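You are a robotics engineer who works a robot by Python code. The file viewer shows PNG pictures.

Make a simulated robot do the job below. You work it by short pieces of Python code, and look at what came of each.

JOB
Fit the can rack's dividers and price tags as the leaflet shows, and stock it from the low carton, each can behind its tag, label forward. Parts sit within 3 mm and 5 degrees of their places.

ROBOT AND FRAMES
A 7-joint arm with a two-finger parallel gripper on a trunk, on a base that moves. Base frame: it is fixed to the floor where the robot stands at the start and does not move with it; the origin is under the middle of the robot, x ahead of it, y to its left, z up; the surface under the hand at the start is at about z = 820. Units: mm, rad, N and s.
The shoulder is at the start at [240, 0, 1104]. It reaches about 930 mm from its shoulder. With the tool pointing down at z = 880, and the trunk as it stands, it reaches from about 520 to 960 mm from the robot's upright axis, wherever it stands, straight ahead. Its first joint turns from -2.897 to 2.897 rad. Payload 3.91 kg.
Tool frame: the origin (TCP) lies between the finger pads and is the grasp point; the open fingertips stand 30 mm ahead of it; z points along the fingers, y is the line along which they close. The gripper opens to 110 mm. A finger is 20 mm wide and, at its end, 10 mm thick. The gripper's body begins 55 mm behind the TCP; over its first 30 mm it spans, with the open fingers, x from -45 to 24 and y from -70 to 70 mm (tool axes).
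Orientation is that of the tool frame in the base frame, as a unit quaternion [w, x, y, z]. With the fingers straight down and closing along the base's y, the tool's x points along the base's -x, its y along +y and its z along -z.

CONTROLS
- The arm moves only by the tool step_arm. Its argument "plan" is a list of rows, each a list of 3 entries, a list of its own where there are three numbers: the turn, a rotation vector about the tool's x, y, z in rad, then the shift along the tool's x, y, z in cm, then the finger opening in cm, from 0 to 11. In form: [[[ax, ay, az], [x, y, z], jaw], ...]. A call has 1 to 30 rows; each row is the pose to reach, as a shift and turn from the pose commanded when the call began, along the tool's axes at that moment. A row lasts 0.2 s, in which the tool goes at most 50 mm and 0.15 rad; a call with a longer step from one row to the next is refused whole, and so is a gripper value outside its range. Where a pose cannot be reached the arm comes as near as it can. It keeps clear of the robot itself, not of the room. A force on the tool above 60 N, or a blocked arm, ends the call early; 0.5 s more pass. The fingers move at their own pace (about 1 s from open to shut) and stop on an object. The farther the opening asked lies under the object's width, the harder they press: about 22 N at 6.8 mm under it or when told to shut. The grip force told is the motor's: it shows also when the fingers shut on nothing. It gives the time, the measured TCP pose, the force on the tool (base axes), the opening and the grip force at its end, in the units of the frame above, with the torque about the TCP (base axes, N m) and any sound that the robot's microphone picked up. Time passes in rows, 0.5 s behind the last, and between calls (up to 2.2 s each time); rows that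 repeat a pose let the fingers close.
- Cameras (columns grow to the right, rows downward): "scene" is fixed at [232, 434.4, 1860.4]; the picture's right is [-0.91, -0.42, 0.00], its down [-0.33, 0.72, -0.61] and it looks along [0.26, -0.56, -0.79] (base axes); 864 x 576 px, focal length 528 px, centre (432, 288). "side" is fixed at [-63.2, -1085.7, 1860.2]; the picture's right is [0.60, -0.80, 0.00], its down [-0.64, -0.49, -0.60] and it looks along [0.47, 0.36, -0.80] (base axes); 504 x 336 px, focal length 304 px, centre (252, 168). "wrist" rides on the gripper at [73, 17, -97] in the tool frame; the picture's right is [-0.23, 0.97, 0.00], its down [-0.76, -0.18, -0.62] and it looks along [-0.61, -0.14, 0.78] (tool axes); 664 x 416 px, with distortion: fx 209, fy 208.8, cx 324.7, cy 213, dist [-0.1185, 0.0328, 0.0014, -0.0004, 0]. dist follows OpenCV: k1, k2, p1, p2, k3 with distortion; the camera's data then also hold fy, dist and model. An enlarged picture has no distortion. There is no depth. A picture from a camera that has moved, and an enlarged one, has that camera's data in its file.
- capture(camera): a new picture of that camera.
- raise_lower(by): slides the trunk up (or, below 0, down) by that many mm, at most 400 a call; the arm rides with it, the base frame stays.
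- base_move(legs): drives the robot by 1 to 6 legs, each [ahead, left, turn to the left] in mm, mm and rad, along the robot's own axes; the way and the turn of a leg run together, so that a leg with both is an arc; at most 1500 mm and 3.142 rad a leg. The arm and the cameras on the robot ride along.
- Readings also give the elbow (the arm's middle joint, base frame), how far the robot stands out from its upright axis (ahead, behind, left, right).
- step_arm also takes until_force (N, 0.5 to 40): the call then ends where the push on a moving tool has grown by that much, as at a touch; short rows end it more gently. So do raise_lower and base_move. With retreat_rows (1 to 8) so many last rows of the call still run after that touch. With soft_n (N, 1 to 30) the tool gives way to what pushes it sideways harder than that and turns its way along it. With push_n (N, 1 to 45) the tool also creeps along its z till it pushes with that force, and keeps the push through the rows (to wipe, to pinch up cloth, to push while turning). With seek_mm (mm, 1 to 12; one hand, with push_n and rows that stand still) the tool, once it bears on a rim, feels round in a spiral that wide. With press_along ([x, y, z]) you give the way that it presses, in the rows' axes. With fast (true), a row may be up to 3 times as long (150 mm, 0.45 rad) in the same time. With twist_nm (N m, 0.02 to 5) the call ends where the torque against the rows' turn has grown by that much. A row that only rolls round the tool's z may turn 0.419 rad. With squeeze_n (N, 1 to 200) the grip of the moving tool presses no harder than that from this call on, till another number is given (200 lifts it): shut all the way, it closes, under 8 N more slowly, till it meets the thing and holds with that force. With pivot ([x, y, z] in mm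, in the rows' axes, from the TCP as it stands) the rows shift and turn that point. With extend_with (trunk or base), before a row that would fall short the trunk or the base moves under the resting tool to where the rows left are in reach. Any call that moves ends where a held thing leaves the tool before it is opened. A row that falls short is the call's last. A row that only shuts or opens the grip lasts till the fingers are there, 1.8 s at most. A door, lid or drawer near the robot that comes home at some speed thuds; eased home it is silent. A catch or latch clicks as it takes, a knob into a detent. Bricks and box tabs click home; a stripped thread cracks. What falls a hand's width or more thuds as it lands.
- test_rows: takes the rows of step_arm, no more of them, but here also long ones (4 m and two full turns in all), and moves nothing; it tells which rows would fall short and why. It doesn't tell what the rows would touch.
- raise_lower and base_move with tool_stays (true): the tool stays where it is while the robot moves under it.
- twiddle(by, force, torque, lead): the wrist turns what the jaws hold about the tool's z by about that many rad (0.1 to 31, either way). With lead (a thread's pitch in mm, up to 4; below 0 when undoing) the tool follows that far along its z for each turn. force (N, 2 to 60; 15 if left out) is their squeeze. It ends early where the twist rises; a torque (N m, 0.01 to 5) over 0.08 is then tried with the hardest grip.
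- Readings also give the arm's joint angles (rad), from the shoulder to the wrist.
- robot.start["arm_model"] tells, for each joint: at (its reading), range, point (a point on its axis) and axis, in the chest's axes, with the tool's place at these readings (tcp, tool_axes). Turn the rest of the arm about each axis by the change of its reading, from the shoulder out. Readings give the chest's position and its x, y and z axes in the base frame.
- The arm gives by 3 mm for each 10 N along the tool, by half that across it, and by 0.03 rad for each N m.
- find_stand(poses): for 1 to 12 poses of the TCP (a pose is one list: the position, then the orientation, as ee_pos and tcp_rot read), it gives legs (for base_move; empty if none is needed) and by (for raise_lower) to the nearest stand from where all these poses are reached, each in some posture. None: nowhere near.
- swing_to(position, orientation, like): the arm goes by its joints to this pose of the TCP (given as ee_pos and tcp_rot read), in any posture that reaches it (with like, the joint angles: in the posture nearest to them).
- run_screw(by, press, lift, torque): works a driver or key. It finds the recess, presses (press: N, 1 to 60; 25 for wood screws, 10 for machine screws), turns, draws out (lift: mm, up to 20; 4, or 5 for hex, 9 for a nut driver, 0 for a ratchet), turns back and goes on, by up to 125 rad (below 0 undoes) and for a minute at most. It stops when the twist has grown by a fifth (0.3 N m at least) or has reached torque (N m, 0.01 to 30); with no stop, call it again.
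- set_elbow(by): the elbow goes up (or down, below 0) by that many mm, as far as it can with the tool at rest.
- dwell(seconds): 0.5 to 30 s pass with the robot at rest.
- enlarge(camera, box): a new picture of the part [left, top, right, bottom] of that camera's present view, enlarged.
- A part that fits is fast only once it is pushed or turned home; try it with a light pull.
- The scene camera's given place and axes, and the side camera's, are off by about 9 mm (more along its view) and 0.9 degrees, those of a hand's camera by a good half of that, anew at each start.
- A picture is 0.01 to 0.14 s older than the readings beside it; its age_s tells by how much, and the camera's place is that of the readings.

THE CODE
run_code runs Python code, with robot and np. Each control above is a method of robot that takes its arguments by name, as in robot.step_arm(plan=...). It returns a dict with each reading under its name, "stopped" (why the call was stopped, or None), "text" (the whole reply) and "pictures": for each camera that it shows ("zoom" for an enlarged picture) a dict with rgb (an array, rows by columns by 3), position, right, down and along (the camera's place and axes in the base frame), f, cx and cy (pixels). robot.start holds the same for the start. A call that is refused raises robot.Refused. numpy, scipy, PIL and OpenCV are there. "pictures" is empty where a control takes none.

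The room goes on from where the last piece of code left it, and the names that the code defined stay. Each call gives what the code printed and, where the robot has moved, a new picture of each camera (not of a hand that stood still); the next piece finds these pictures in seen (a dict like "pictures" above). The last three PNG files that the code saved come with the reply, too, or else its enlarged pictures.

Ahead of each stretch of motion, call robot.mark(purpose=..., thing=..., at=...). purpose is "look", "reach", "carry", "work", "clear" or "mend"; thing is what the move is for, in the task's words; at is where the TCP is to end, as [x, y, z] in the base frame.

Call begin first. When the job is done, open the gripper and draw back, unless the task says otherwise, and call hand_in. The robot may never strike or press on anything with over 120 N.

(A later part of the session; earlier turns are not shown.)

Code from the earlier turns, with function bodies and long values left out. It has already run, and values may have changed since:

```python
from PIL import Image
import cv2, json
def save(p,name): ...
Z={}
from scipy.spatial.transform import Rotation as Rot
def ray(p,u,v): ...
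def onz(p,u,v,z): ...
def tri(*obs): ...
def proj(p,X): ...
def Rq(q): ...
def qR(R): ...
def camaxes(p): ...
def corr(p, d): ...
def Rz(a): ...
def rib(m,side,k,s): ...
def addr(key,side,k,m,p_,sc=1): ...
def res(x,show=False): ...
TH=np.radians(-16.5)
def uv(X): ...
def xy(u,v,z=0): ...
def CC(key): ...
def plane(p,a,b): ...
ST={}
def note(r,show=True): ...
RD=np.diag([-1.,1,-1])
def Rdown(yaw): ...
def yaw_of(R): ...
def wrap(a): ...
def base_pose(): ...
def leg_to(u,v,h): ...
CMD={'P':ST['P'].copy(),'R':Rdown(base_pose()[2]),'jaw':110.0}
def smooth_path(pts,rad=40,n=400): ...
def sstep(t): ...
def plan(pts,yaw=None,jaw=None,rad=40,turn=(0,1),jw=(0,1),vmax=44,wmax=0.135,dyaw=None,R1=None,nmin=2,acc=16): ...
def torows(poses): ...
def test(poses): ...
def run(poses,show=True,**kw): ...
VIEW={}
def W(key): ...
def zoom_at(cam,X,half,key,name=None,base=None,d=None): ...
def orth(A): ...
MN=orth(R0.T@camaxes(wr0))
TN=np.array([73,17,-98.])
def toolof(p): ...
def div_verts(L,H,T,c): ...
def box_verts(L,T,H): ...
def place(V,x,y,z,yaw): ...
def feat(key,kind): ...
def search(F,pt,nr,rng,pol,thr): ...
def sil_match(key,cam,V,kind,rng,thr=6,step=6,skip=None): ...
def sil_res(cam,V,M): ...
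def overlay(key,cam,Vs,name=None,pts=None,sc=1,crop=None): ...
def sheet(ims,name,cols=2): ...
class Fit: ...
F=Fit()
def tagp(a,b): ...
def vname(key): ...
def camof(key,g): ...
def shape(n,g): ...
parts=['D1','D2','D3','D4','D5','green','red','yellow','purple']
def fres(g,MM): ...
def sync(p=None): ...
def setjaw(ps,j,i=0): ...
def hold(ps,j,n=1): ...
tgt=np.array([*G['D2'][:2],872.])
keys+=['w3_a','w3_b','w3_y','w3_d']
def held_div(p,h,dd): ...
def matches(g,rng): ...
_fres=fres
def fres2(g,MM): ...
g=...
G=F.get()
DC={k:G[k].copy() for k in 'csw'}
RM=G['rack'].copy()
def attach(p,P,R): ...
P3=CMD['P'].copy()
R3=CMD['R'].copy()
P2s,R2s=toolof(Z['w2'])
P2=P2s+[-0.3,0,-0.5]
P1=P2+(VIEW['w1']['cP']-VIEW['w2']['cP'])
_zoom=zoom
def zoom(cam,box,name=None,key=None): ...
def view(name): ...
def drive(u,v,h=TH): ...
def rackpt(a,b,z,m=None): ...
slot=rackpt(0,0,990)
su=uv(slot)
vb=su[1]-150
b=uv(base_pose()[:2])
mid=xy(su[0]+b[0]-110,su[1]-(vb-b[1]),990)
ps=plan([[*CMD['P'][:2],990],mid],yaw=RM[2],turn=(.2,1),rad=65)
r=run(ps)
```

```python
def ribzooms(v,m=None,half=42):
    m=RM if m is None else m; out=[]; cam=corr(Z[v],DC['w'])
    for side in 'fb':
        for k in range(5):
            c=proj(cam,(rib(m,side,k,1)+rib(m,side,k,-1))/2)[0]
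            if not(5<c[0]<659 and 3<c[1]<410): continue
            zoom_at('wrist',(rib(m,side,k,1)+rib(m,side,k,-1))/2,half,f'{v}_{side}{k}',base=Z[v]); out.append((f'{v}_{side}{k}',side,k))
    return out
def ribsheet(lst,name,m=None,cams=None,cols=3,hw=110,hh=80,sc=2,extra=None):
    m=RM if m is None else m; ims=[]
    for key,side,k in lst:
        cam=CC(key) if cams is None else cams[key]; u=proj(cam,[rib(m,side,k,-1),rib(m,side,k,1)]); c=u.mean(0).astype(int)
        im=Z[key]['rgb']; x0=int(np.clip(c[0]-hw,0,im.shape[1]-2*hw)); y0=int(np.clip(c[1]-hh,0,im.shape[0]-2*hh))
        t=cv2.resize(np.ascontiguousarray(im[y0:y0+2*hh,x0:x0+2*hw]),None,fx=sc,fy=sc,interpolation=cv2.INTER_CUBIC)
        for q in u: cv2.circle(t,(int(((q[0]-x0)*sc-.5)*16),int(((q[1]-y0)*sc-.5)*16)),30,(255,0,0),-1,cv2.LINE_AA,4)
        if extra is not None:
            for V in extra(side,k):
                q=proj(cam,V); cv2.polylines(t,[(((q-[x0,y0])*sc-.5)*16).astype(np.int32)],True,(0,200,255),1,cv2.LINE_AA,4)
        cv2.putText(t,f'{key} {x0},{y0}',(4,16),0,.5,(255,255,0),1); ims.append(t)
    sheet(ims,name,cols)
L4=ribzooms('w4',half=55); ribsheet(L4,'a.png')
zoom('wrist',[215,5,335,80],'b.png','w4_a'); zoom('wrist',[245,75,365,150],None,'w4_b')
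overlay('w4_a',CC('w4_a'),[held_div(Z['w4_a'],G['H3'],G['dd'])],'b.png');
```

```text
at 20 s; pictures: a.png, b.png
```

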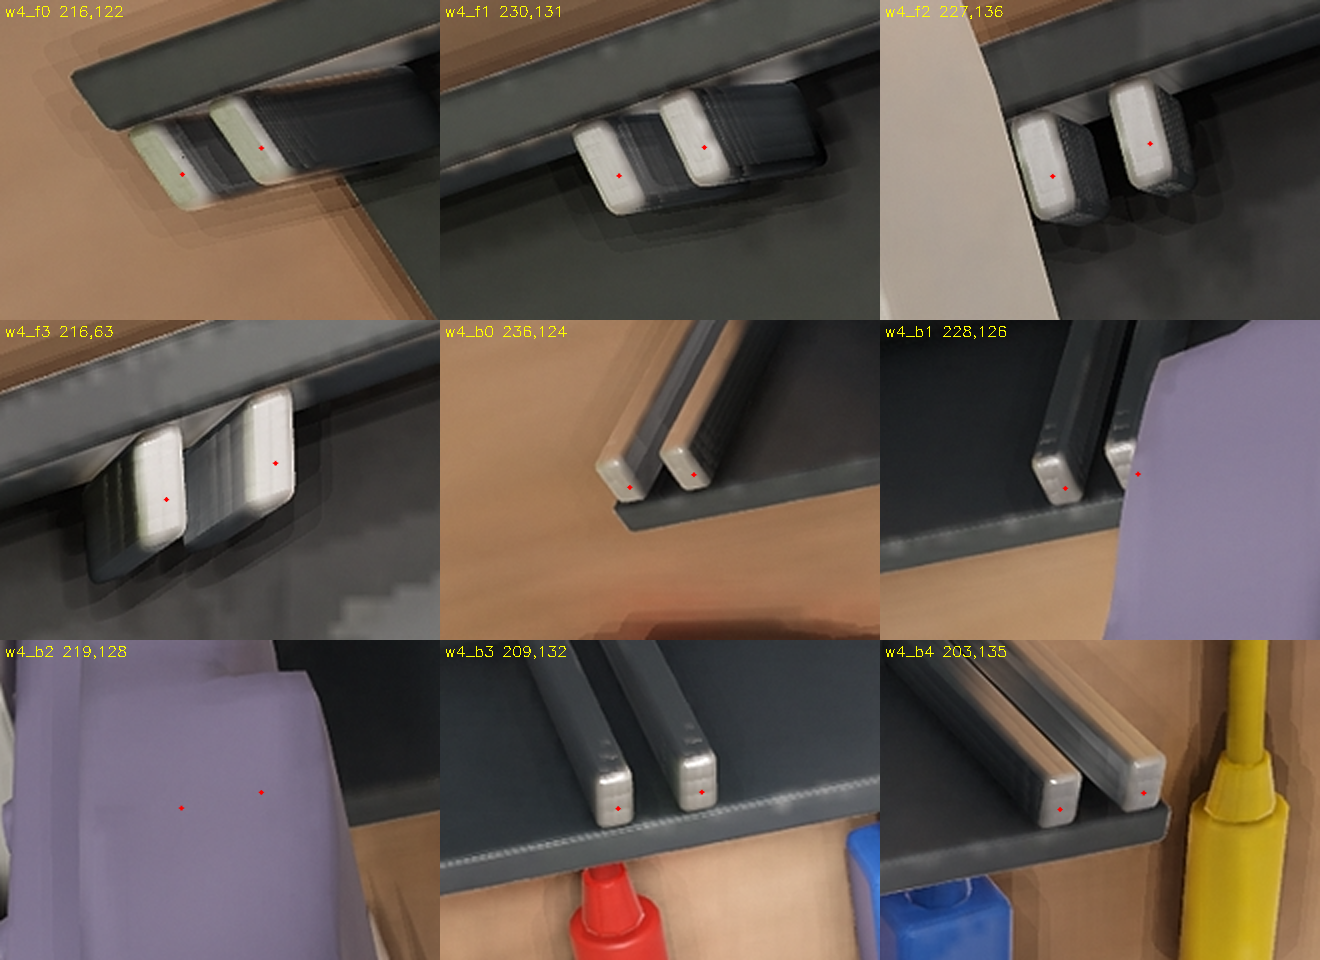

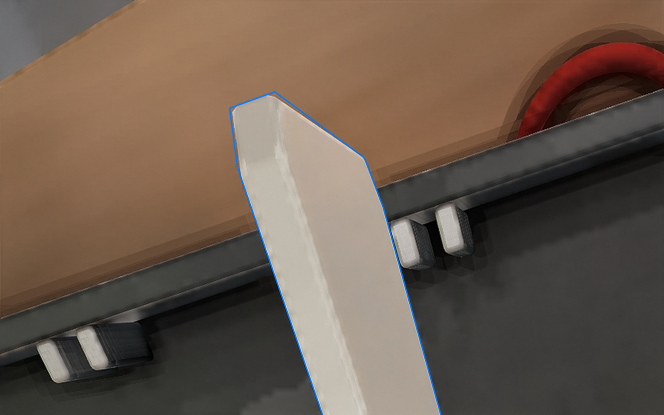

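```python
def rectify(key,cam,C,yaw,ha,hb,res=0.1,kind=None):
    a=np.arange(-ha,ha+1e-6,res); b=np.arange(-hb,hb+1e-6,res); A,B=np.meshgrid(a,b,indexing='ij')
    X=np.stack([A,B,0*A],-1).reshape(-1,3)@Rz(yaw).T+C; u=proj(cam,X).reshape(*A.shape,2).astype(np.float32)-.5
    src=Z[key]['rgb'] if kind is None else feat(key,kind).astype(np.float32)
    return cv2.remap(np.ascontiguousarray(src),u[...,0],u[...,1],cv2.INTER_LINEAR),a,b
def find_rib(key,cam,C,yaw,rng=2.5,la=7.6,lb=3.3):
    I,a,b=rectify(key,cam,C,yaw,la/2+1+rng,lb/2+1+rng,kind='white')
    ta=np.arange(-la/2-1,la/2+1+1e-6,.1); tb=np.arange(-lb/2-1,lb/2+1+1e-6,.1); A,B=np.meshgrid(ta,tb,indexing='ij')
    d=np.linalg.norm(np.maximum(np.stack([np.abs(A)-la/2+.7,np.abs(B)-lb/2+.7],-1),0),axis=-1)-.7
    T=np.clip(.5-d/.5,0,1).astype(np.float32)
    S=cv2.matchTemplate(I.astype(np.float32),T,cv2.TM_CCOEFF_NORMED); i,j=np.unravel_index(S.argmax(),S.shape)
    off=np.array([a[i]-ta[0],b[j]-tb[0],0]); return proj(cam,C+Rz(yaw)@off)[0],S.max(),off
def autoribs(lst,m=None,thr=.72,rng=2.5,verbose=True):
    m=RM if m is None else m; out=[]
    for key,side,k in lst:
        for s_ in(-1,1):
            u,sc_,off=find_rib(key,CC(key),rib(m,side,k,s_),m[2],rng)
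            ok=sc_>thr and np.abs(off).max()<rng-.05
            if verbose: print(key,s_,u,'%.2f'%sc_,off[:2],'' if ok else 'x')
            if ok: out.append((key,side,k,s_,u))
    return out
O4=autoribs(L4)
man={'w4_f0':((216,122),(172,166),(250,140)),'w4_f1':((230,131),(170,168),(255,139)),'w4_f2':((227,136),(163,167),(261,135)),'w4_f3':((216,63),(159,166),(268,130)),'w4_b0':((236,124),(182,159),(246,147)),'w4_b3':((209,132),(173,157),(257,141)),'w4_b4':((203,135),(178,159),(262,143))}
for k,(o,a,b) in man.items(): print(k,np.array(o)+np.array(a)/2,np.array(o)+np.array(b)/2)
def fitrack(obs,m=None,free=False,verbose=True):
    m=RM if m is None else m
    f=Fit(); f.add('p',m[:3],[10,10,.05]); f.add('dz',0,1.0 if free else .4); f.add('tilt',[0,0],.003)
    f.add('shape',m[3:],[.15,.1,.3,.3,.3] if free else 1e-3)
    C={o[0]:CC(o[0]) for o in obs}
    def pt(g,side,k,s_):
        mm=np.r_[g['p'],g['shape']]; X=rib(mm,side,k,s_); c=np.array([mm[0],mm[1],860])
        return Rot.from_rotvec([*g['tilt'],0]).apply(X-c)+c+[0,0,g['dz'][0]]
    def fr(g): return np.concatenate([(proj(C[key],pt(g,side,k,s_))[0]-u)/1.0 for key,side,k,s_,u in obs])
    g=f.solve(fr,nfev=30); mm=np.r_[g['p'],g['shape']]; mm[6:]+=g['dz']
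    if verbose: print('rack',g['p'][:2],'yaw %.3f'%np.degrees(g['p'][2]),'dz',g['dz'],'tilt',np.degrees(g['tilt']),'shape',g['shape'],'sd',f.sd['p'][:2],np.degrees(f.sd['p'][2]),'rms px %.2f n=%d'%(np.sqrt(np.mean(fr(g)**2)),len(obs)))
    return mm,g
print(RM,np.degrees(RM[2]))
m4,g4=fitrack(O4); m4,g4=fitrack(O4,free=True)
```

```text
w4_f0 -1 [304.59 209.36] 0.79 [-0.1 -0.5] 
w4_f0 1 [342.8  195.13] 0.83 [-0.3 -0.6] 
w4_f1 -1 [315.16 216.63] 0.81 [-0.5 -0.6] 
w4_f1 1 [357.18 201.08] 0.82 [-0.7 -0.6] 
w4_f2 -1 [310.87 219.31] 0.80 [-0.7 -0.2] 
w4_f2 1 [358.02 203.54] 0.85 [-0.7 -0.5] 
w4_f3 -1 [297.59 146.56] 0.83 [-0.8 -0.2] 
w4_f3 1 [351.69 129.33] 0.81 [-0.7 -0.3] 
w4_b0 -1 [324.84 203.33] 0.83 [-1.7 -0.7] 
w4_b0 1 [357.16 197.28] 0.87 [-1.6 -0.7] 
w4_b1 -1 [315.62 205.46] 0.85 [-1.6 -0.6] 
w4_b1 1 [352.12 199.34] 0.66 [-1.3 -0.7] x
w4_b2 -1 [318.97 202.29] 0.38 [-2.1  2.5] x
w4_b2 1 [351.06 194.42] 0.37 [-2.5  0.8] x
w4_b3 -1 [296.32 209.84] 0.86 [-1.8 -0.3] 
w4_b3 1 [338.33 201.93] 0.85 [-1.7 -0.3] 
w4_b4 -1 [294.17 213.38] 0.84 [-1.7 -0. ] 
w4_b4 1 [336.09 205.46] 0.86 [-1.6 -0. ] 
w4_f0 [302. 205.] [341. 192.]
w4_f1 [315. 215.] [357.5 200.5]
w4_f2 [308.5 219.5] [357.5 203.5]
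w4_f3 [295.5 146. ] [350. 128.]
w4_b0 [327.  203.5] [359.  197.5]
w4_b3 [295.5 210.5] [337.5 202.5]
w4_b4 [292.  214.5] [334.  206.5]
[784.9  183.32  -0.4   74.86   4.41  87.65 852.4  868.09] -22.993795852124816
rack [784.13 183.37] yaw -22.864 dz [-0.4] tilt [0.1  0.21] shape [ 74.86   4.41  87.65 852.4  868.09] sd [0.08 0.07] 0.029464729751530347 rms px 2.10 n=15
rack [783.67 183.39] yaw -22.943 dz [-0.07] tilt [ 0.04 -0.07] shape [ 75.     4.38  87.16 852.38 868.11] sd [0.12 0.1 ] 0.025158555232537225 rms px 0.79 n=15
at 20 s; pictures: none, as the robot has not moved
```

```python
RM=m4.copy(); DD=G['dd'].copy()
def fit_held(ks,z0=0,verbose=True,psig=.003):
    f=Fit(); f.add('h',[0,0,z0,0,0,0],[3,.2,1.0,.004,psig,.004]); g=f.get()
    for rng in(2.5,1.0,.6):
        MM={k:sil_match(k,CC(k),held_div(Z[k],g['h'],DD),'white',rng*9,thr=3,step=5) for k in ks}
        fr=lambda g:np.concatenate([sil_res(CC(k),held_div(Z[k],g['h'],DD),M)/1.5 for k,M in MM.items()])
        g=f.solve(fr,'cauchy',15)
    if verbose: print('held',g['h'][:3],np.degrees(g['h'][3:]),'sd',f.sd['h'][:3],'n',len(fr(g)),'med',np.median(np.abs(fr(g)))*1.5)
    return g['h']
h=fit_held(['w3_a','w3_b']); h=fit_held(['w4_a','w4_b']); fit_held(['w4_a','w4_b'],psig=.05)
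sheet([overlay(k,CC(k),[held_div(Z[k],h,DD)]) for k in('w4_a','w4_b')],'a.png')
```

```text
held [ 0.21 -0.06 -0.64] [-0.1  -0.26 -0.06] sd [0.12 0.15 0.6 ] n 140 med 0.09678302502315717
held [ 0.23 -0.06 -0.46] [-0.03 -0.27 -0.07] sd [0.12 0.15 0.6 ] n 140 med 0.10230458304233282
held [ 0.51 -0.13 -0.85] [-0.1  -1.07 -0.1 ] sd [0.15 0.15 0.6 ] n 148 med 0.15703649132434094
at 20 s; pictures: a.png
```

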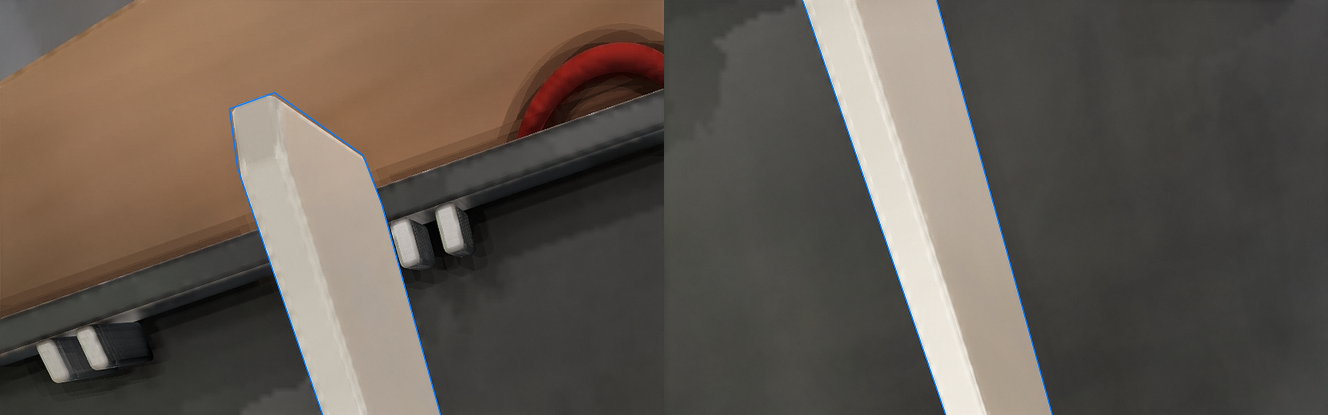

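```python
def div_target(k,z,h,m=None):
    m=RM if m is None else m
    R=Rdown(m[2]+h[5]); return rackpt(0,(k-2)*m[3],z,m)-R@np.array([h[0],h[1],0]),R
P,R=div_target(2,922,h)
r=run(plan([P+[0,0,25],P],R1=R,turn=(0,.6),rad=15,vmax=35)); view('w5')
L5=ribzooms('w5',half=55); O5=autoribs(L5,verbose=False); m5,g5=fitrack(O5); ribsheet(L5,'a.png',m5)
zoom('wrist',[215,0,335,75],'b.png','w5_a')
```

```text
t 21.5 P [783.5 180.5 922.6] uv [699.97 395.59 922.6 ] yaw -23.32 tilt [ 0.2  -0.16] F [-0.3, 0.1, -1.2] T [0.02, 0.01, 0.0] open 3.2 grip 22.0 stop None 
   q [-1.515, 1.592, 1.515, 2.243, 1.52, 1.599, 2.531] elbow [ 410.76  612.48 1114.7 ] base [180.9, 214.7, -0.29] chest [313.2, 171.6, 1105.4] {}
   meas-cmd [-0.4  -2.86  0.6 ] [-0.16 -0.2  -0.31]
w5 cam-cmd [-0.29 -1.4   0.67] [-0.25 -0.17 -0.41] meas-cmd [-0.4  -2.86  0.6 ]
rack [783.25 184.06] yaw -22.644 dz [-0.24] tilt [ 0.01 -0.09] shape [ 75.     4.38  87.16 852.31 868.04] sd [0.07 0.06] 0.02266342458845771 rms px 0.98 n=13
at 22 s; pictures: scene, wrist, side, a.png, b.png
```

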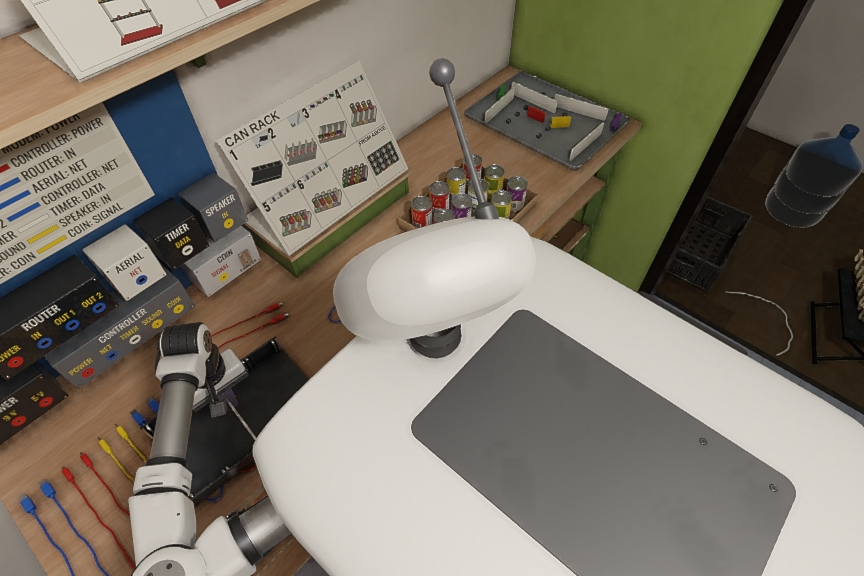

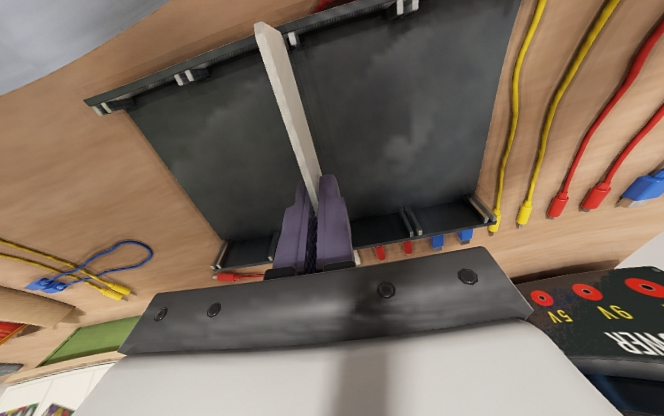

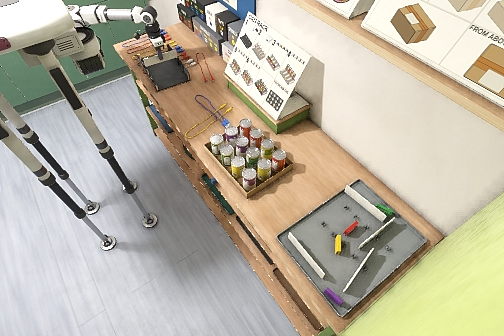

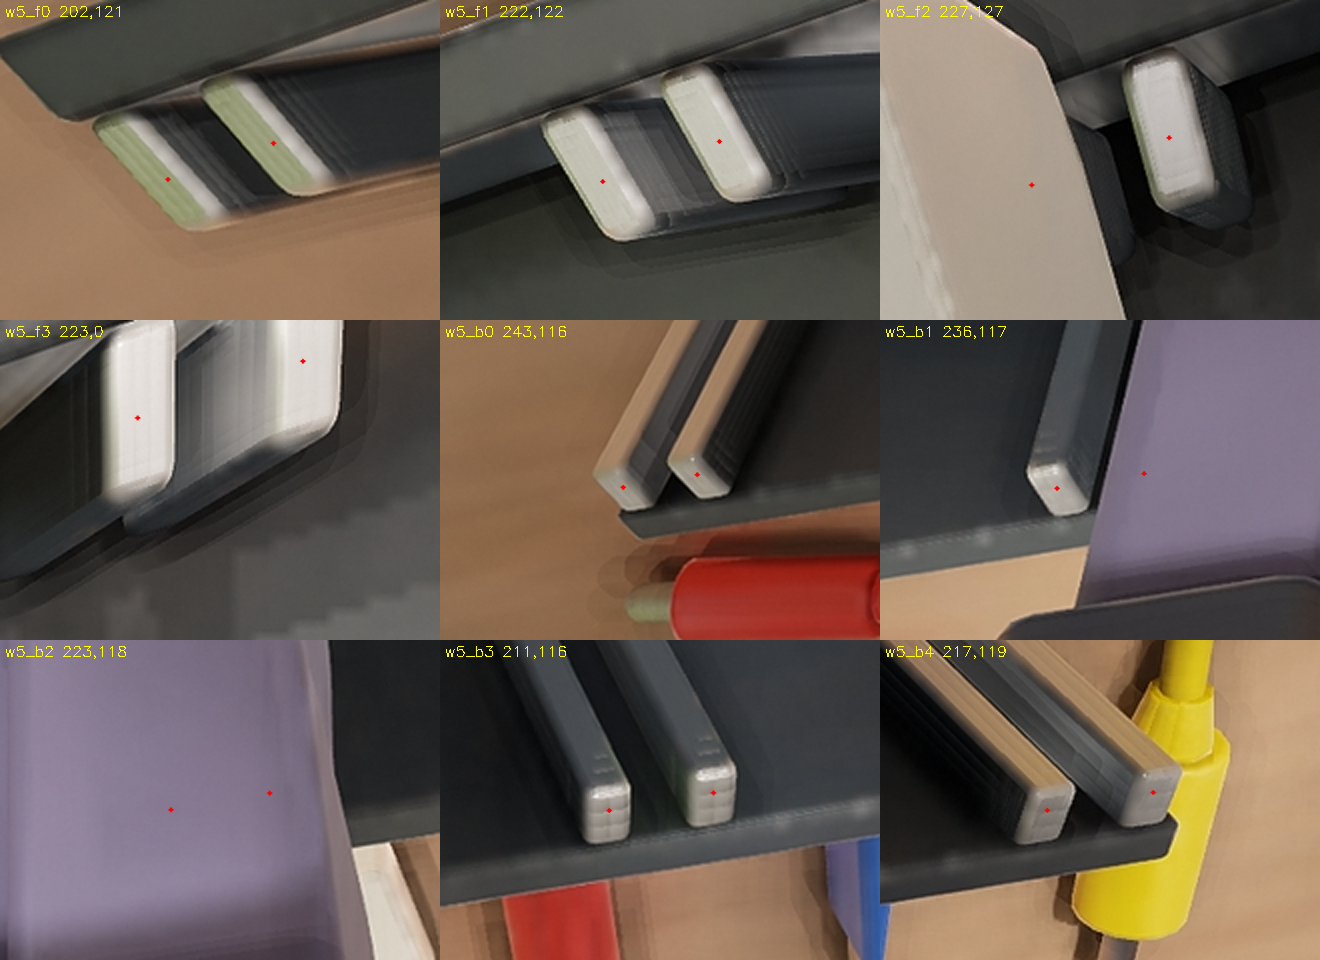

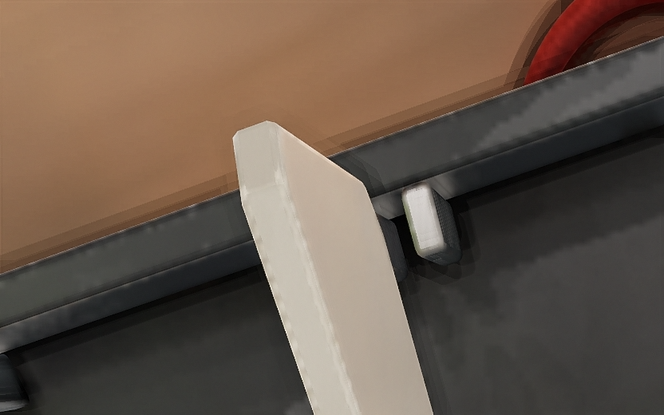

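```python
RM[:3]=m5[:3]
P,R=div_target(2,869,h)
ps=[(P+[0,0,z-869],R,0) for z in(920,915,908,900,892,884,878,874,871,869)]
robot.mark(purpose='work',thing='divider',at=(P+[0,0,4]).tolist())
def run_guard(ps,**kw):
    old=CMD['R'].copy(); oldP=CMD['P'].copy()
    r=robot.step_arm(plan=torows(ps),**kw); note(r); print(r['text'].split('\n')[0:2] if r['stopped'] else '', [l for l in r['text'].split('\n') if not any(l.startswith(s) for s in('t:','ee_pos','tcp_rot','force','wrist_t','opening','gripper_f','joint','elbow','trunk','robot x','stands','chest'))])
    CMD['P'],CMD['R'],CMD['jaw']=ps[-1][0].copy(),ps[-1][1].copy(),ps[-1][2]
    if r['stopped']:
        Pc,Rc=toolof(robot.capture(camera='wrist')['pictures']['wrist']); CMD['P'][2]=(Pc[2]+ST['P'][2])/2
    return r
r=run_guard(ps,until_force=12); view('w6'); zoom('wrist',[215,0,335,75],'b.png','w6_a');
```

```text
t 24.7 P [781.6 182.1 874.8] uv [697.69 396.59 874.8 ] yaw -22.73 tilt [ 0.2  -0.16] F [1.1, 1.2, 1.2] T [0.11, 0.11, -0.01] open 3.2 grip 22.3 stop stopped in row 10: the force on the tool changed by as much as was asked; the commanded pose now lies on the row's line, as far along as the tool got 
   q [-1.518, 1.545, 1.628, 2.244, 1.63, 1.538, 2.524] elbow [ 408.11  609.82 1090.6 ] base [180.8, 214.7, -0.29] chest [313.0, 171.6, 1105.3] {}
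['t: 24.7', 'ee_pos: [781.6, 182.1, 874.8]'] ["stopped in row 10: the force on the tool changed by as much as was asked; the commanded pose now lies on the row's line, as far along as the tool got"]
w6 cam-cmd [-0.39 -0.45  0.3 ] [-0.23 -0.12 -0.24] meas-cmd [-1.88 -1.93 -0.3 ]
at 25 s; pictures: scene, wrist, side, b.png
```

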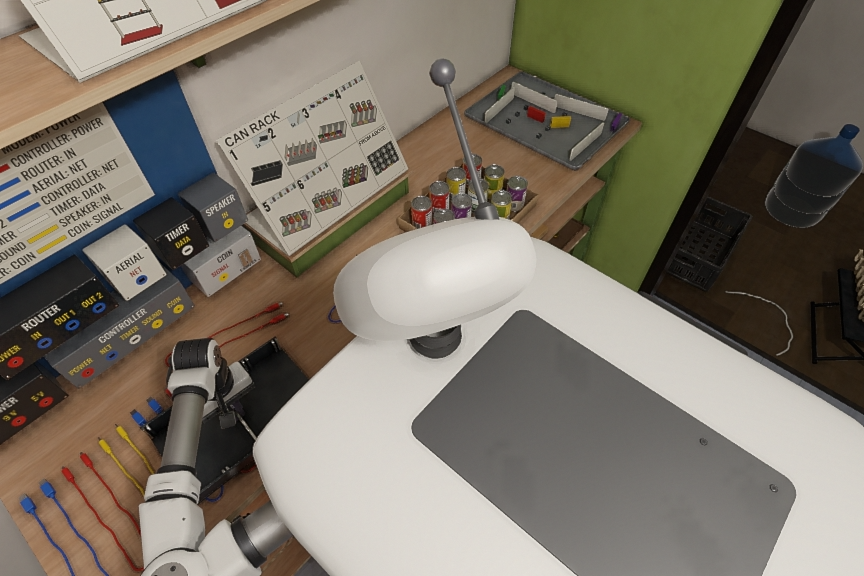

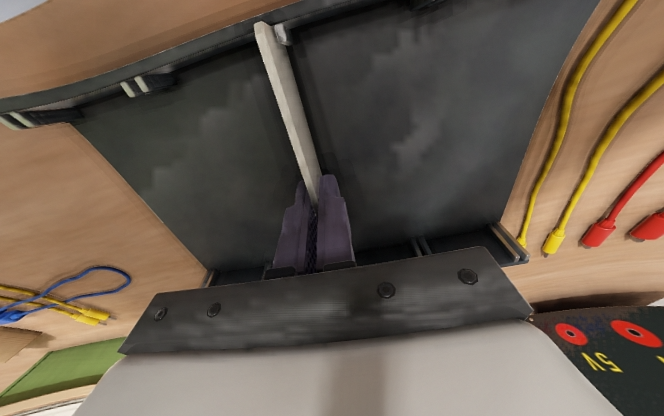

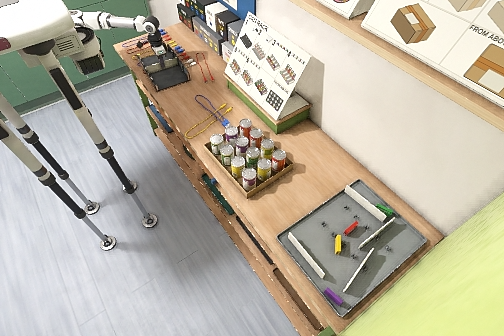

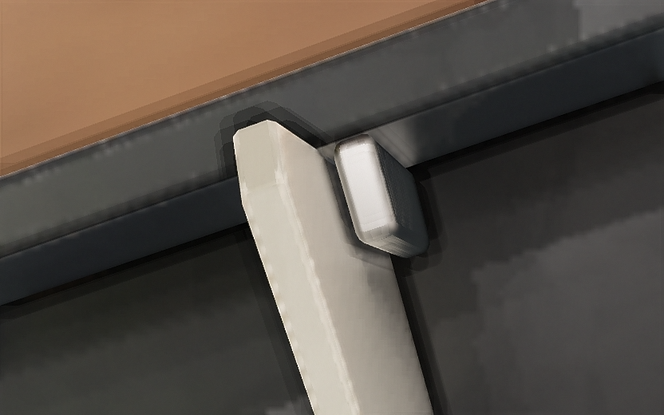

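```python
def vline(side,k,s_,z0,z1,da=-4):
    X=rib(RM,side,k,s_)+Rz(RM[2])@np.array([da*(1 if side=='b' else -1),0,0]); return X
ims=[]
for key,side,k in [('w5_b4','b',4),('w5_b0','b',0),('w4_b3','b',3),('w4_b0','b',0)]:
    cam=CC(key); im=np.ascontiguousarray(Z[key]['rgb']).copy(); im=np.clip(im.astype(float)**0.7*5.2,0,255).astype(np.uint8)
    for s_ in(-1,1):
        X=vline(side,k,s_,0,0)
        for z,c in((823,(255,0,0)),(825,(0,255,0)),(827,(0,100,255)),(829,(255,255,0))):
            q=proj(cam,[X[0],X[1],z])[0]; cv2.circle(im,(int(q[0]*16-8),int(q[1]*16-8)),20,c,-1,cv2.LINE_AA,4)
    ims.append(im)
sheet(ims,'a.png')
zoom('side',[135,42,205,89],None,'s6'); Image.fromarray(Z['s6']['rgb']).resize((1008,672),Image.BICUBIC).save('b.png')
```

```text
at 25 s; pictures: a.png, b.png
```

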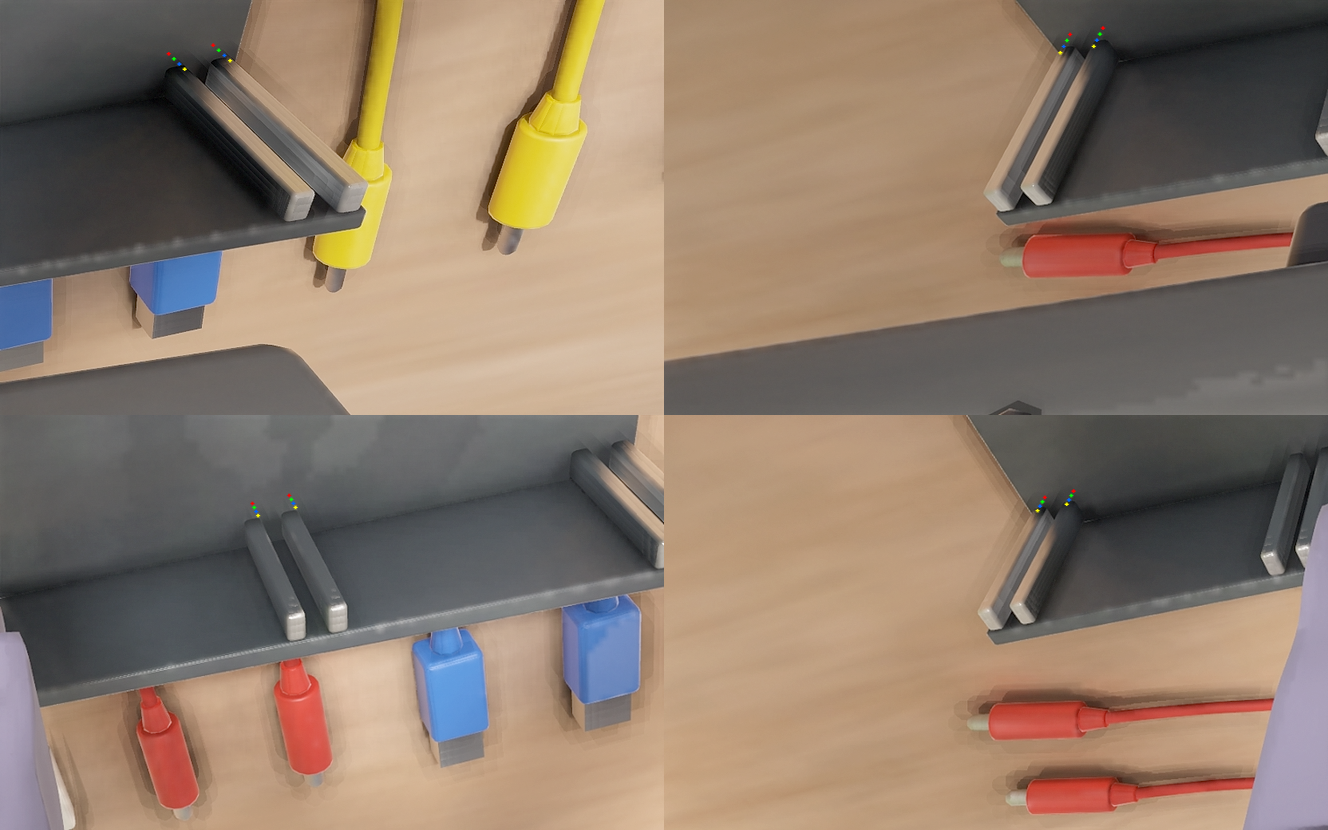

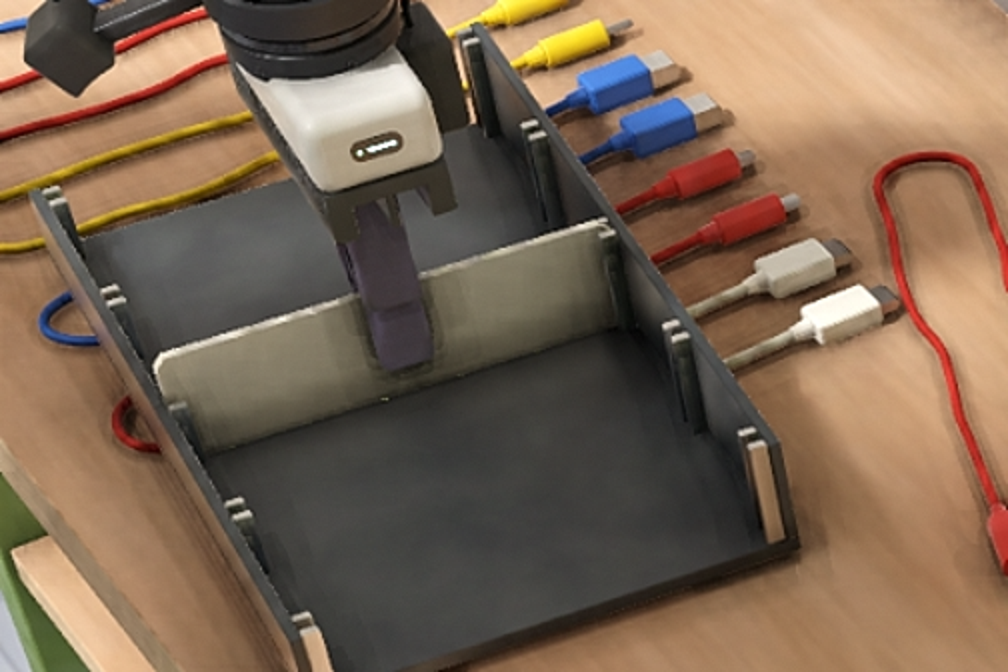

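```python
r=run_guard(hold([],0,6),push_n=20); print(r['text']); 
Pc,Rc=toolof(robot.capture(camera='wrist')['pictures']['wrist']); print(Pc)
view('w7'); zoom('wrist',[215,0,335,75],'b.png','w7_a'); zoom('wrist',[245,75,365,150],None,'w7_b'); fit_held(['w7_a','w7_b'])
```

```text
t 26.2 P [781.6 182.1 874.6] uv [697.69 396.59 874.6 ] yaw -22.73 tilt [ 0.2  -0.16] F [0.1, -1.2, 20.4] T [0.06, 0.19, -0.04] open 3.2 grip 21.9 stop None 
   q [-1.517, 1.545, 1.632, 2.241, 1.632, 1.538, 2.524] elbow [ 407.3   611.15 1091.4 ] base [180.9, 214.7, -0.29] chest [312.5, 170.9, 1105.1] {}
 ['mean force: [0.15, 0.09, 16.56]']
t: 26.2
ee_pos: [781.6, 182.1, 874.6]
tcp_rot: [0.002, 0.197, 0.98, -0.001]
force: [0.1, -1.2, 20.4]
mean force: [0.15, 0.09, 16.56]
wrist_torque: [0.06, 0.19, -0.04]
opening: 3.2
gripper_force: 21.9
joint angles: [-1.517, 1.545, 1.632, 2.241, 1.632, 1.538, 2.524]
elbow: [564.1, 470.3, 1091.4]
joints allow a turn about the tool's z of: [0.349, -5.585]
trunk travel left (down, up): [-620.0, 63.0]
robot x, y, heading: [180.9, 214.7, -0.29]
stands out: [638.0, 340.0, 425.0, 340.0]
chest position: [312.5, 170.9, 1105.1]
chest axes: [[0.9583, -0.2859, 0.0012], [0.2859, 0.9583, 0.0003], [-0.0013, 0.0001, 1.0]]
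[783.05 183.57 875.2 ]
w7 cam-cmd [-0.43 -0.46  0.1 ] [-0.17 -0.16 -0.25] meas-cmd [-1.88 -1.93 -0.5 ]
held [ 0.21 -0.1  -0.48] [-0.02 -0.09  0.02] sd [0.12 0.15 0.61] n 123 med 0.08983576390629366
at 26 s; pictures: scene, wrist, side, b.png
```

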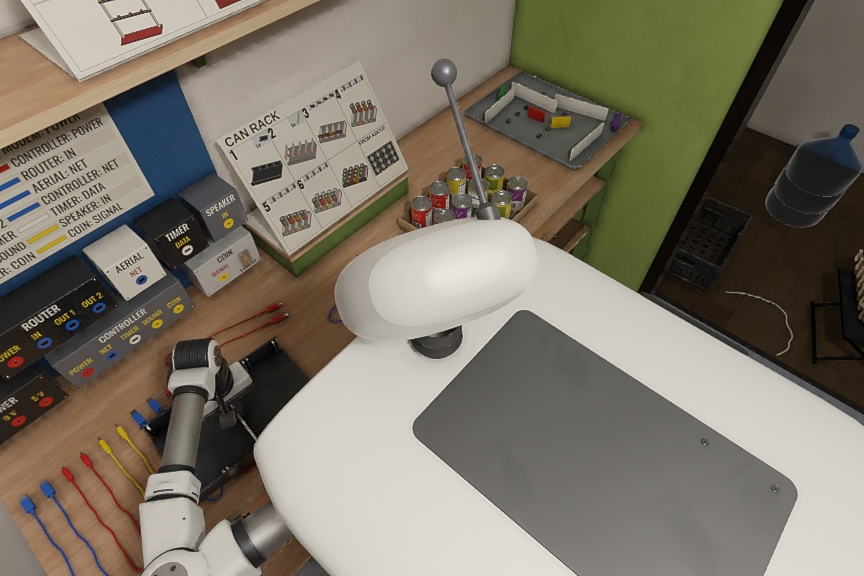

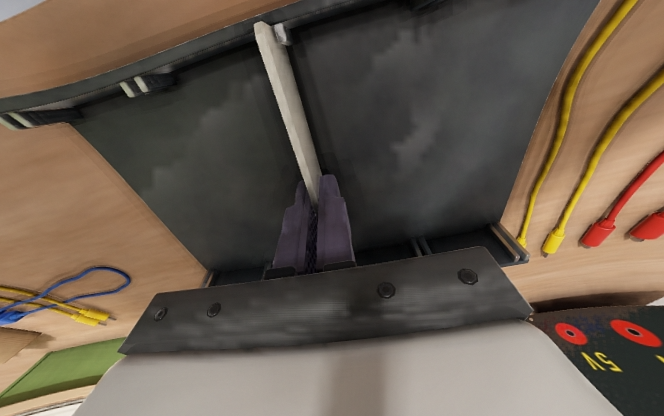

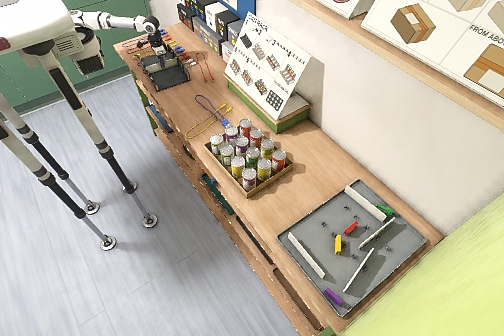

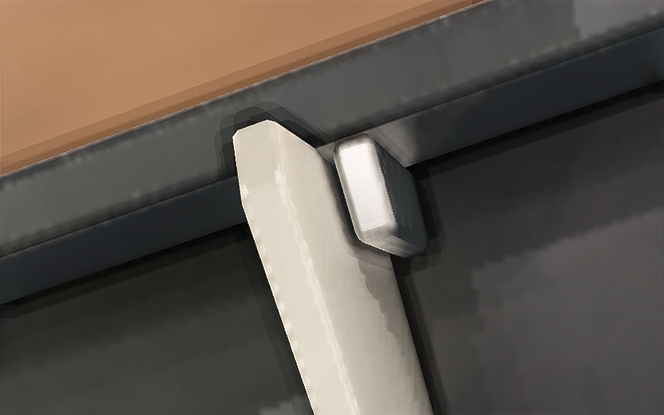

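```python
CMD['P'][2]=875-6.0
P=CMD['P'].copy(); R=CMD['R']
r=run_guard([(P+[0,0,4],R,0)]+[(P+[0,0,7.3],R,0)]*4)
Pc,Rc=toolof(robot.capture(camera='wrist')['pictures']['wrist']); print(Pc)
zoom('wrist',[215,0,335,75],'b.png','w8_a');
```

```text
t 27.3 P [781.6 182.2 874.8] uv [697.67 396.68 874.8 ] yaw -22.73 tilt [ 0.18 -0.27] F [0.0, 0.0, -0.1] T [0.04, -0.03, -0.03] open 3.2 grip 22.1 stop None 
   q [-1.518, 1.546, 1.63, 2.244, 1.628, 1.536, 2.524] elbow [ 406.89  609.36 1093.6 ] base [180.9, 214.7, -0.29] chest [313.0, 171.9, 1105.2] {}
 ['mean force: [0.21, 0.41, 0.47]']
[783.09 183.65 875.42]
at 27 s; pictures: scene, wrist, side, b.png
```

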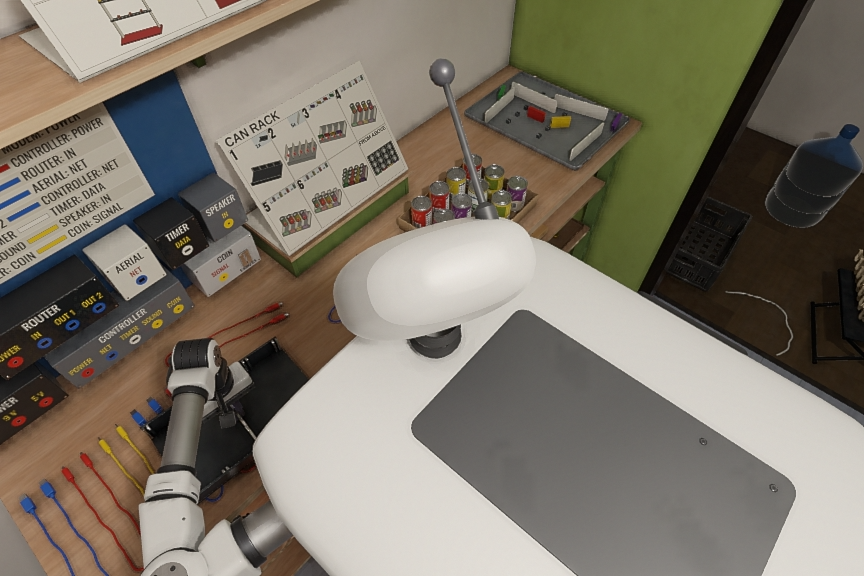

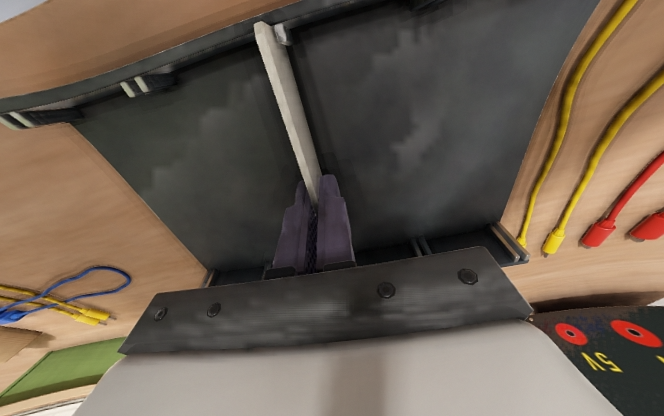

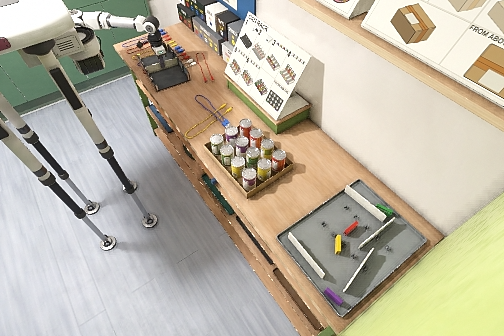

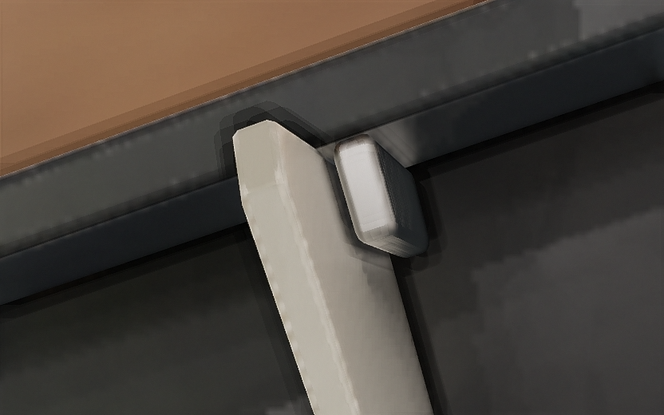

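```python
CMD['P'][2]=875.0
P=CMD['P'].copy(); R=CMD['R']
r=run_guard([(P+[0,0,1.6],R,0)]*4)
Pc,Rc=toolof(robot.capture(camera='wrist')['pictures']['wrist']); print(Pc)
zoom('wrist',[215,0,335,75],'b.png','w9_a');
```

```text
t 28.2 P [782.5 182.2 876.9] uv [698.53 396.94 876.9 ] yaw -22.73 tilt [ 0.2  -0.16] F [-0.6, 0.7, 0.0] T [0.0, 0.0, 0.01] open 3.2 grip 21.6 stop None 
   q [-1.518, 1.548, 1.628, 2.244, 1.627, 1.538, 2.524] elbow [ 406.89  609.36 1093.6 ] base [180.9, 214.7, -0.29] chest [313.0, 171.9, 1105.3] {}
 ['mean force: [-0.28, -0.17, -0.24]']
[782.45 182.73 876.01]
at 28 s; pictures: scene, wrist, side, b.png
```

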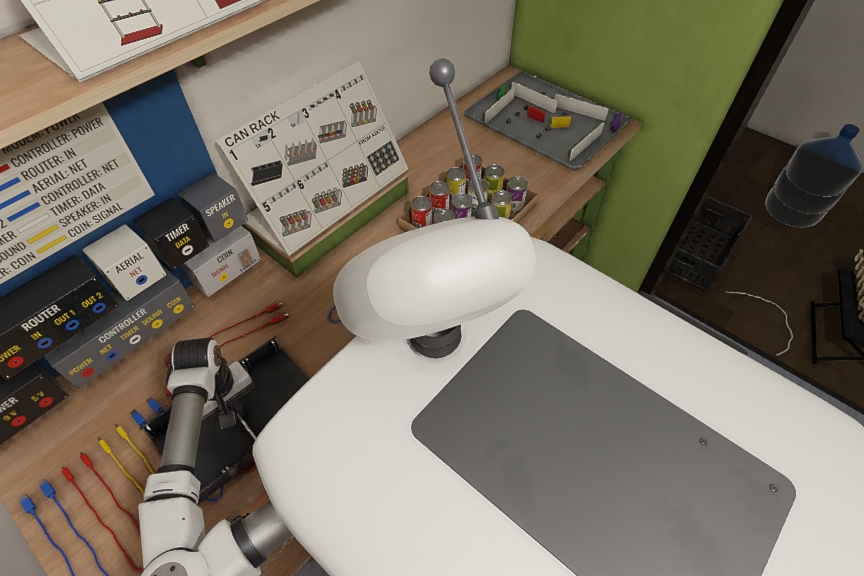

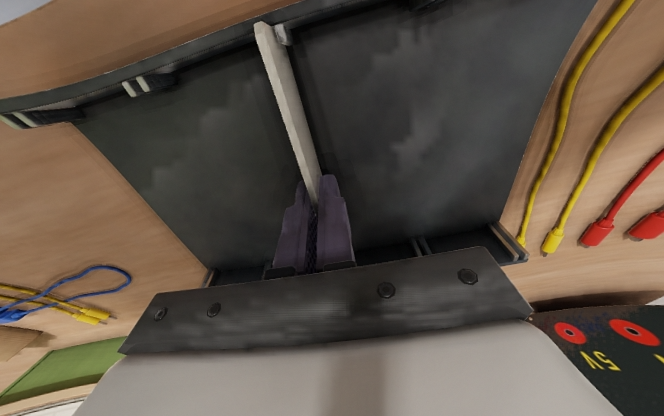

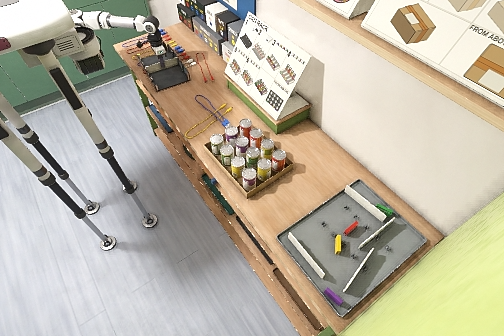

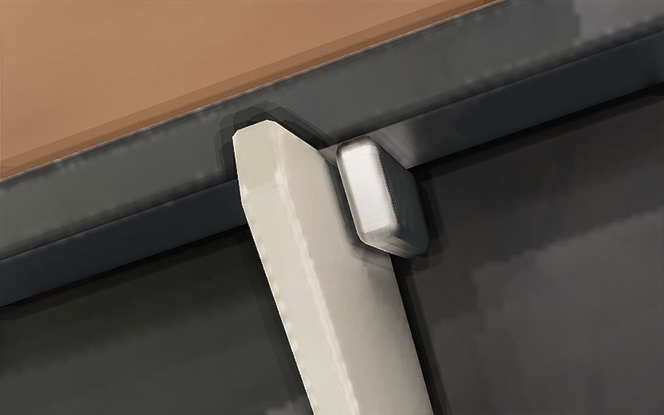

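```python
zoom('wrist',[60,90,240,290],None,'w9_r'); zoom('wrist',[470,0,620,240],None,'w9_l')
m0=np.r_[G['rack'][:3],RM[3:]]
def seg_match(key,cam,A,B,kind,rng,pol=0,thr=3,n=25):
    out=[]; F_=feat(key,kind)
    for t in np.linspace(0,1,n):
        X=A+t*(B-A)
        if (X-cam['position'])@cam['along']<20: continue
        u=proj(cam,[X,X+(B-A)*1e-3]); d=u[1]-u[0]; d/=np.linalg.norm(d); nr=np.array([-d[1],d[0]])
        m=search(F_,u[0],nr,rng,pol,thr)
        if m is not None: out.append((t,*m))
    return np.array(out).reshape(-1,3)
def seg_res(cam,A,B,M):
    if len(M)==0: return np.zeros(0)
    X=A+M[:,:1]*(B-A); u=proj(cam,X); d=proj(cam,X+(B-A)*1e-3)-u; d/=np.linalg.norm(d,axis=1)[:,None]
    return ((M[:,1:]-u)*np.stack([-d[:,1],d[:,0]],1)).sum(1)
views=[('w_r1',-1,m0),('w_r2',-1,m0),('w4_b0',-1,m4),('w4_f0',-1,m4),('w4_b4',1,m4),('w5_b0',-1,m5),('w5_f0',-1,m5),('w5_b4',1,m5),('w9_r',-1,m5),('w9_l',1,m5)]
f=Fit(); f.add('e',[157,827],[5,5]); g=f.get()
def ed(g,s_,m): return rackpt(-75,s_*g['e'][0],g['e'][1],m),rackpt(70,s_*g['e'][0],g['e'][1],m)
for rng in(12,5):
    MM=[seg_match(k,CC(k),*ed(g,s_,m),'red',rng,n=60) for k,s_,m in views]
    g=f.solve(lambda g:np.concatenate([seg_res(CC(k),*ed(g,s_,m),M) for (k,s_,m),M in zip(views,MM)]),'cauchy',20)
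print(g,f.sd); print([(k,len(M),round(float(np.median(seg_res(CC(k),*ed(g,s_,m),M))),1)) for (k,s_,m),M in zip(views,MM) if len(M)])
print('divider bottom',875-4-DD[1]+0.5)
```

```text
{'e': array([157.78, 826.37])} {'e': array([0.04, 0.05])}
[('w_r1', 26, -0.0), ('w_r2', 8, -0.0), ('w4_b0', 7, -0.5), ('w4_f0', 14, -0.0), ('w4_b4', 6, 0.3), ('w5_b0', 1, -0.8), ('w5_f0', 10, -0.5), ('w9_r', 60, -0.0), ('w9_l', 56, -0.2)]
divider bottom 827.1492904867481
at 28 s; pictures: 111_zoom.png, 112_zoom.png
```

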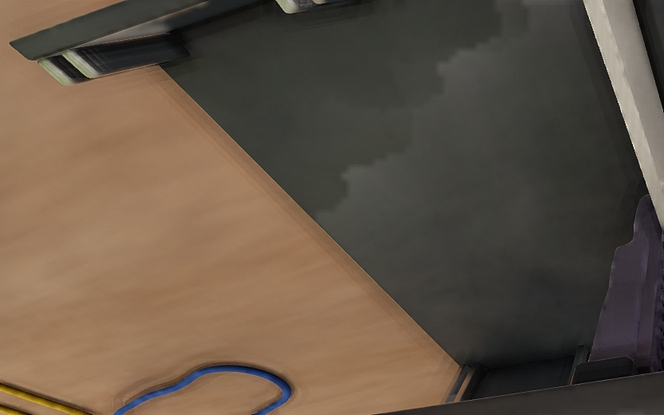

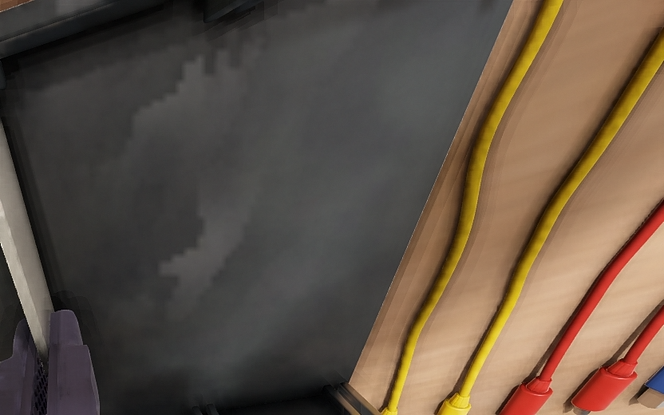

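```python
robot.mark(purpose='work',thing='divider',at=[*CMD['P'][:2].tolist(),875.])
P=CMD['P'].copy(); R=CMD['R'].copy(); P[2]=873.3
r=run([(P,R,0),(P,R,0)])
def relpos(X,ub,vb):
    # where the TCP must be now, so that it is at X once the base stands at (ub,vb) square to the table
    b=base_pose(); rel=uv(X)-[ub,vb,0]; return np.array([*b[:2],0])+Rz(b[2])@rel
def leave_to_tray(X,yaw,ub,vb,thing,jaw=26,zup=990,jaw2=None,lift=50):
    robot.mark(purpose='clear',thing=thing,at=[*CMD['P'][:2].tolist(),zup])
    X=np.array([X[0],X[1],zup]); U=uv(X); U[0]=min(U[0],800); X=xy(*U)
    T=relpos(X,ub,vb); y=yaw+(base_pose()[2]-TH)
    CMD['jaw']=jaw; first=hold([],jaw,1)
    ps=plan([[*CMD['P'][:2],zup],T],dyaw=y-yaw_of(CMD['R']),turn=(.2,1),rad=zup-CMD['P'][2]-lift)
    if jaw2: ps=setjaw(ps,jaw2,4)
    test(first+ps); r=run(first+ps)
    if r['stopped']: return r
    return X
ZT=872.
X=leave_to_tray(G['D3'],G['D3'][2],110,-600,'divider')
zoom('side',[135,42,205,89],None,'s10'); Image.fromarray(Z['s10']['rgb']).resize((1008,672),Image.BICUBIC).save('b.png')
robot.mark(purpose='reach',thing='divider',at=[*G['D3'][:2].tolist(),ZT])
drive(110,-600); view('w10');
```

```text
t 28.7 P [782.7 183.3 875.4] uv [698.41 398.05 875.4 ] yaw -22.73 tilt [ 0.2  -0.16] F [0.1, 0.2, 4.1] T [0.01, -0.01, -0.01] open 3.2 grip 22.4 stop None 
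   q [-1.518, 1.546, 1.632, 2.243, 1.628, 1.536, 2.524] elbow [ 406.89  609.36 1093.6 ] base [180.9, 214.7, -0.29] chest [312.6, 171.9, 1105.5] {}
   meas-cmd [-0.78 -0.73  2.1 ] [-0.16 -0.2  -0.02]
every row is in reach
t 33.5 P [ 736.9 -321.   990.6] uv [797.72 -98.49 990.6 ] yaw -17.14 tilt [-0.13 -0.1 ] F [-0.7, -0.4, 0.0] T [-0.01, 0.0, 0.0] open 26.7 grip 0.1 stop None 
   q [-0.096, 1.796, 1.578, 1.494, 1.344, 1.581, 1.752] elbow [ 703.08  250.6  1184.1 ] base [180.9, 214.7, -0.29] chest [313.0, 172.0, 1105.3] {}
   meas-cmd [-2.7  -1.37  0.6 ] [-0.1   0.13 -0.07]
t 40.3 P [  495.5 -1138.5   990. ] uv [ 798.45 -950.89  990.  ] yaw -17.02 tilt [-0.11  0.02] F [0.7, 0.4, -0.3] T [0.0, -0.02, 0.01] open 26.7 grip 0.2 stop None 
   q [-0.096, 1.796, 1.578, 1.496, 1.344, 1.581, 1.752] elbow [ 702.82 -598.85 1183.6 ] base [-62.6, -607.2, -0.288] chest [69.1, -648.8, 1103.7] {}
base at [ 110.22 -602.46    0.  ] -16.499478149376063 spread [ 1.03 -0.57  0.  ] [-0.9   0.06  0.83] [-0.13  0.52  0.  ]
w10 cam-cmd [-0.9   0.06  0.83] [-0.07  0.19 -0.17] meas-cmd [-0.13  0.52  0.  ]
at 40 s; pictures: scene, wrist, side, b.png
```

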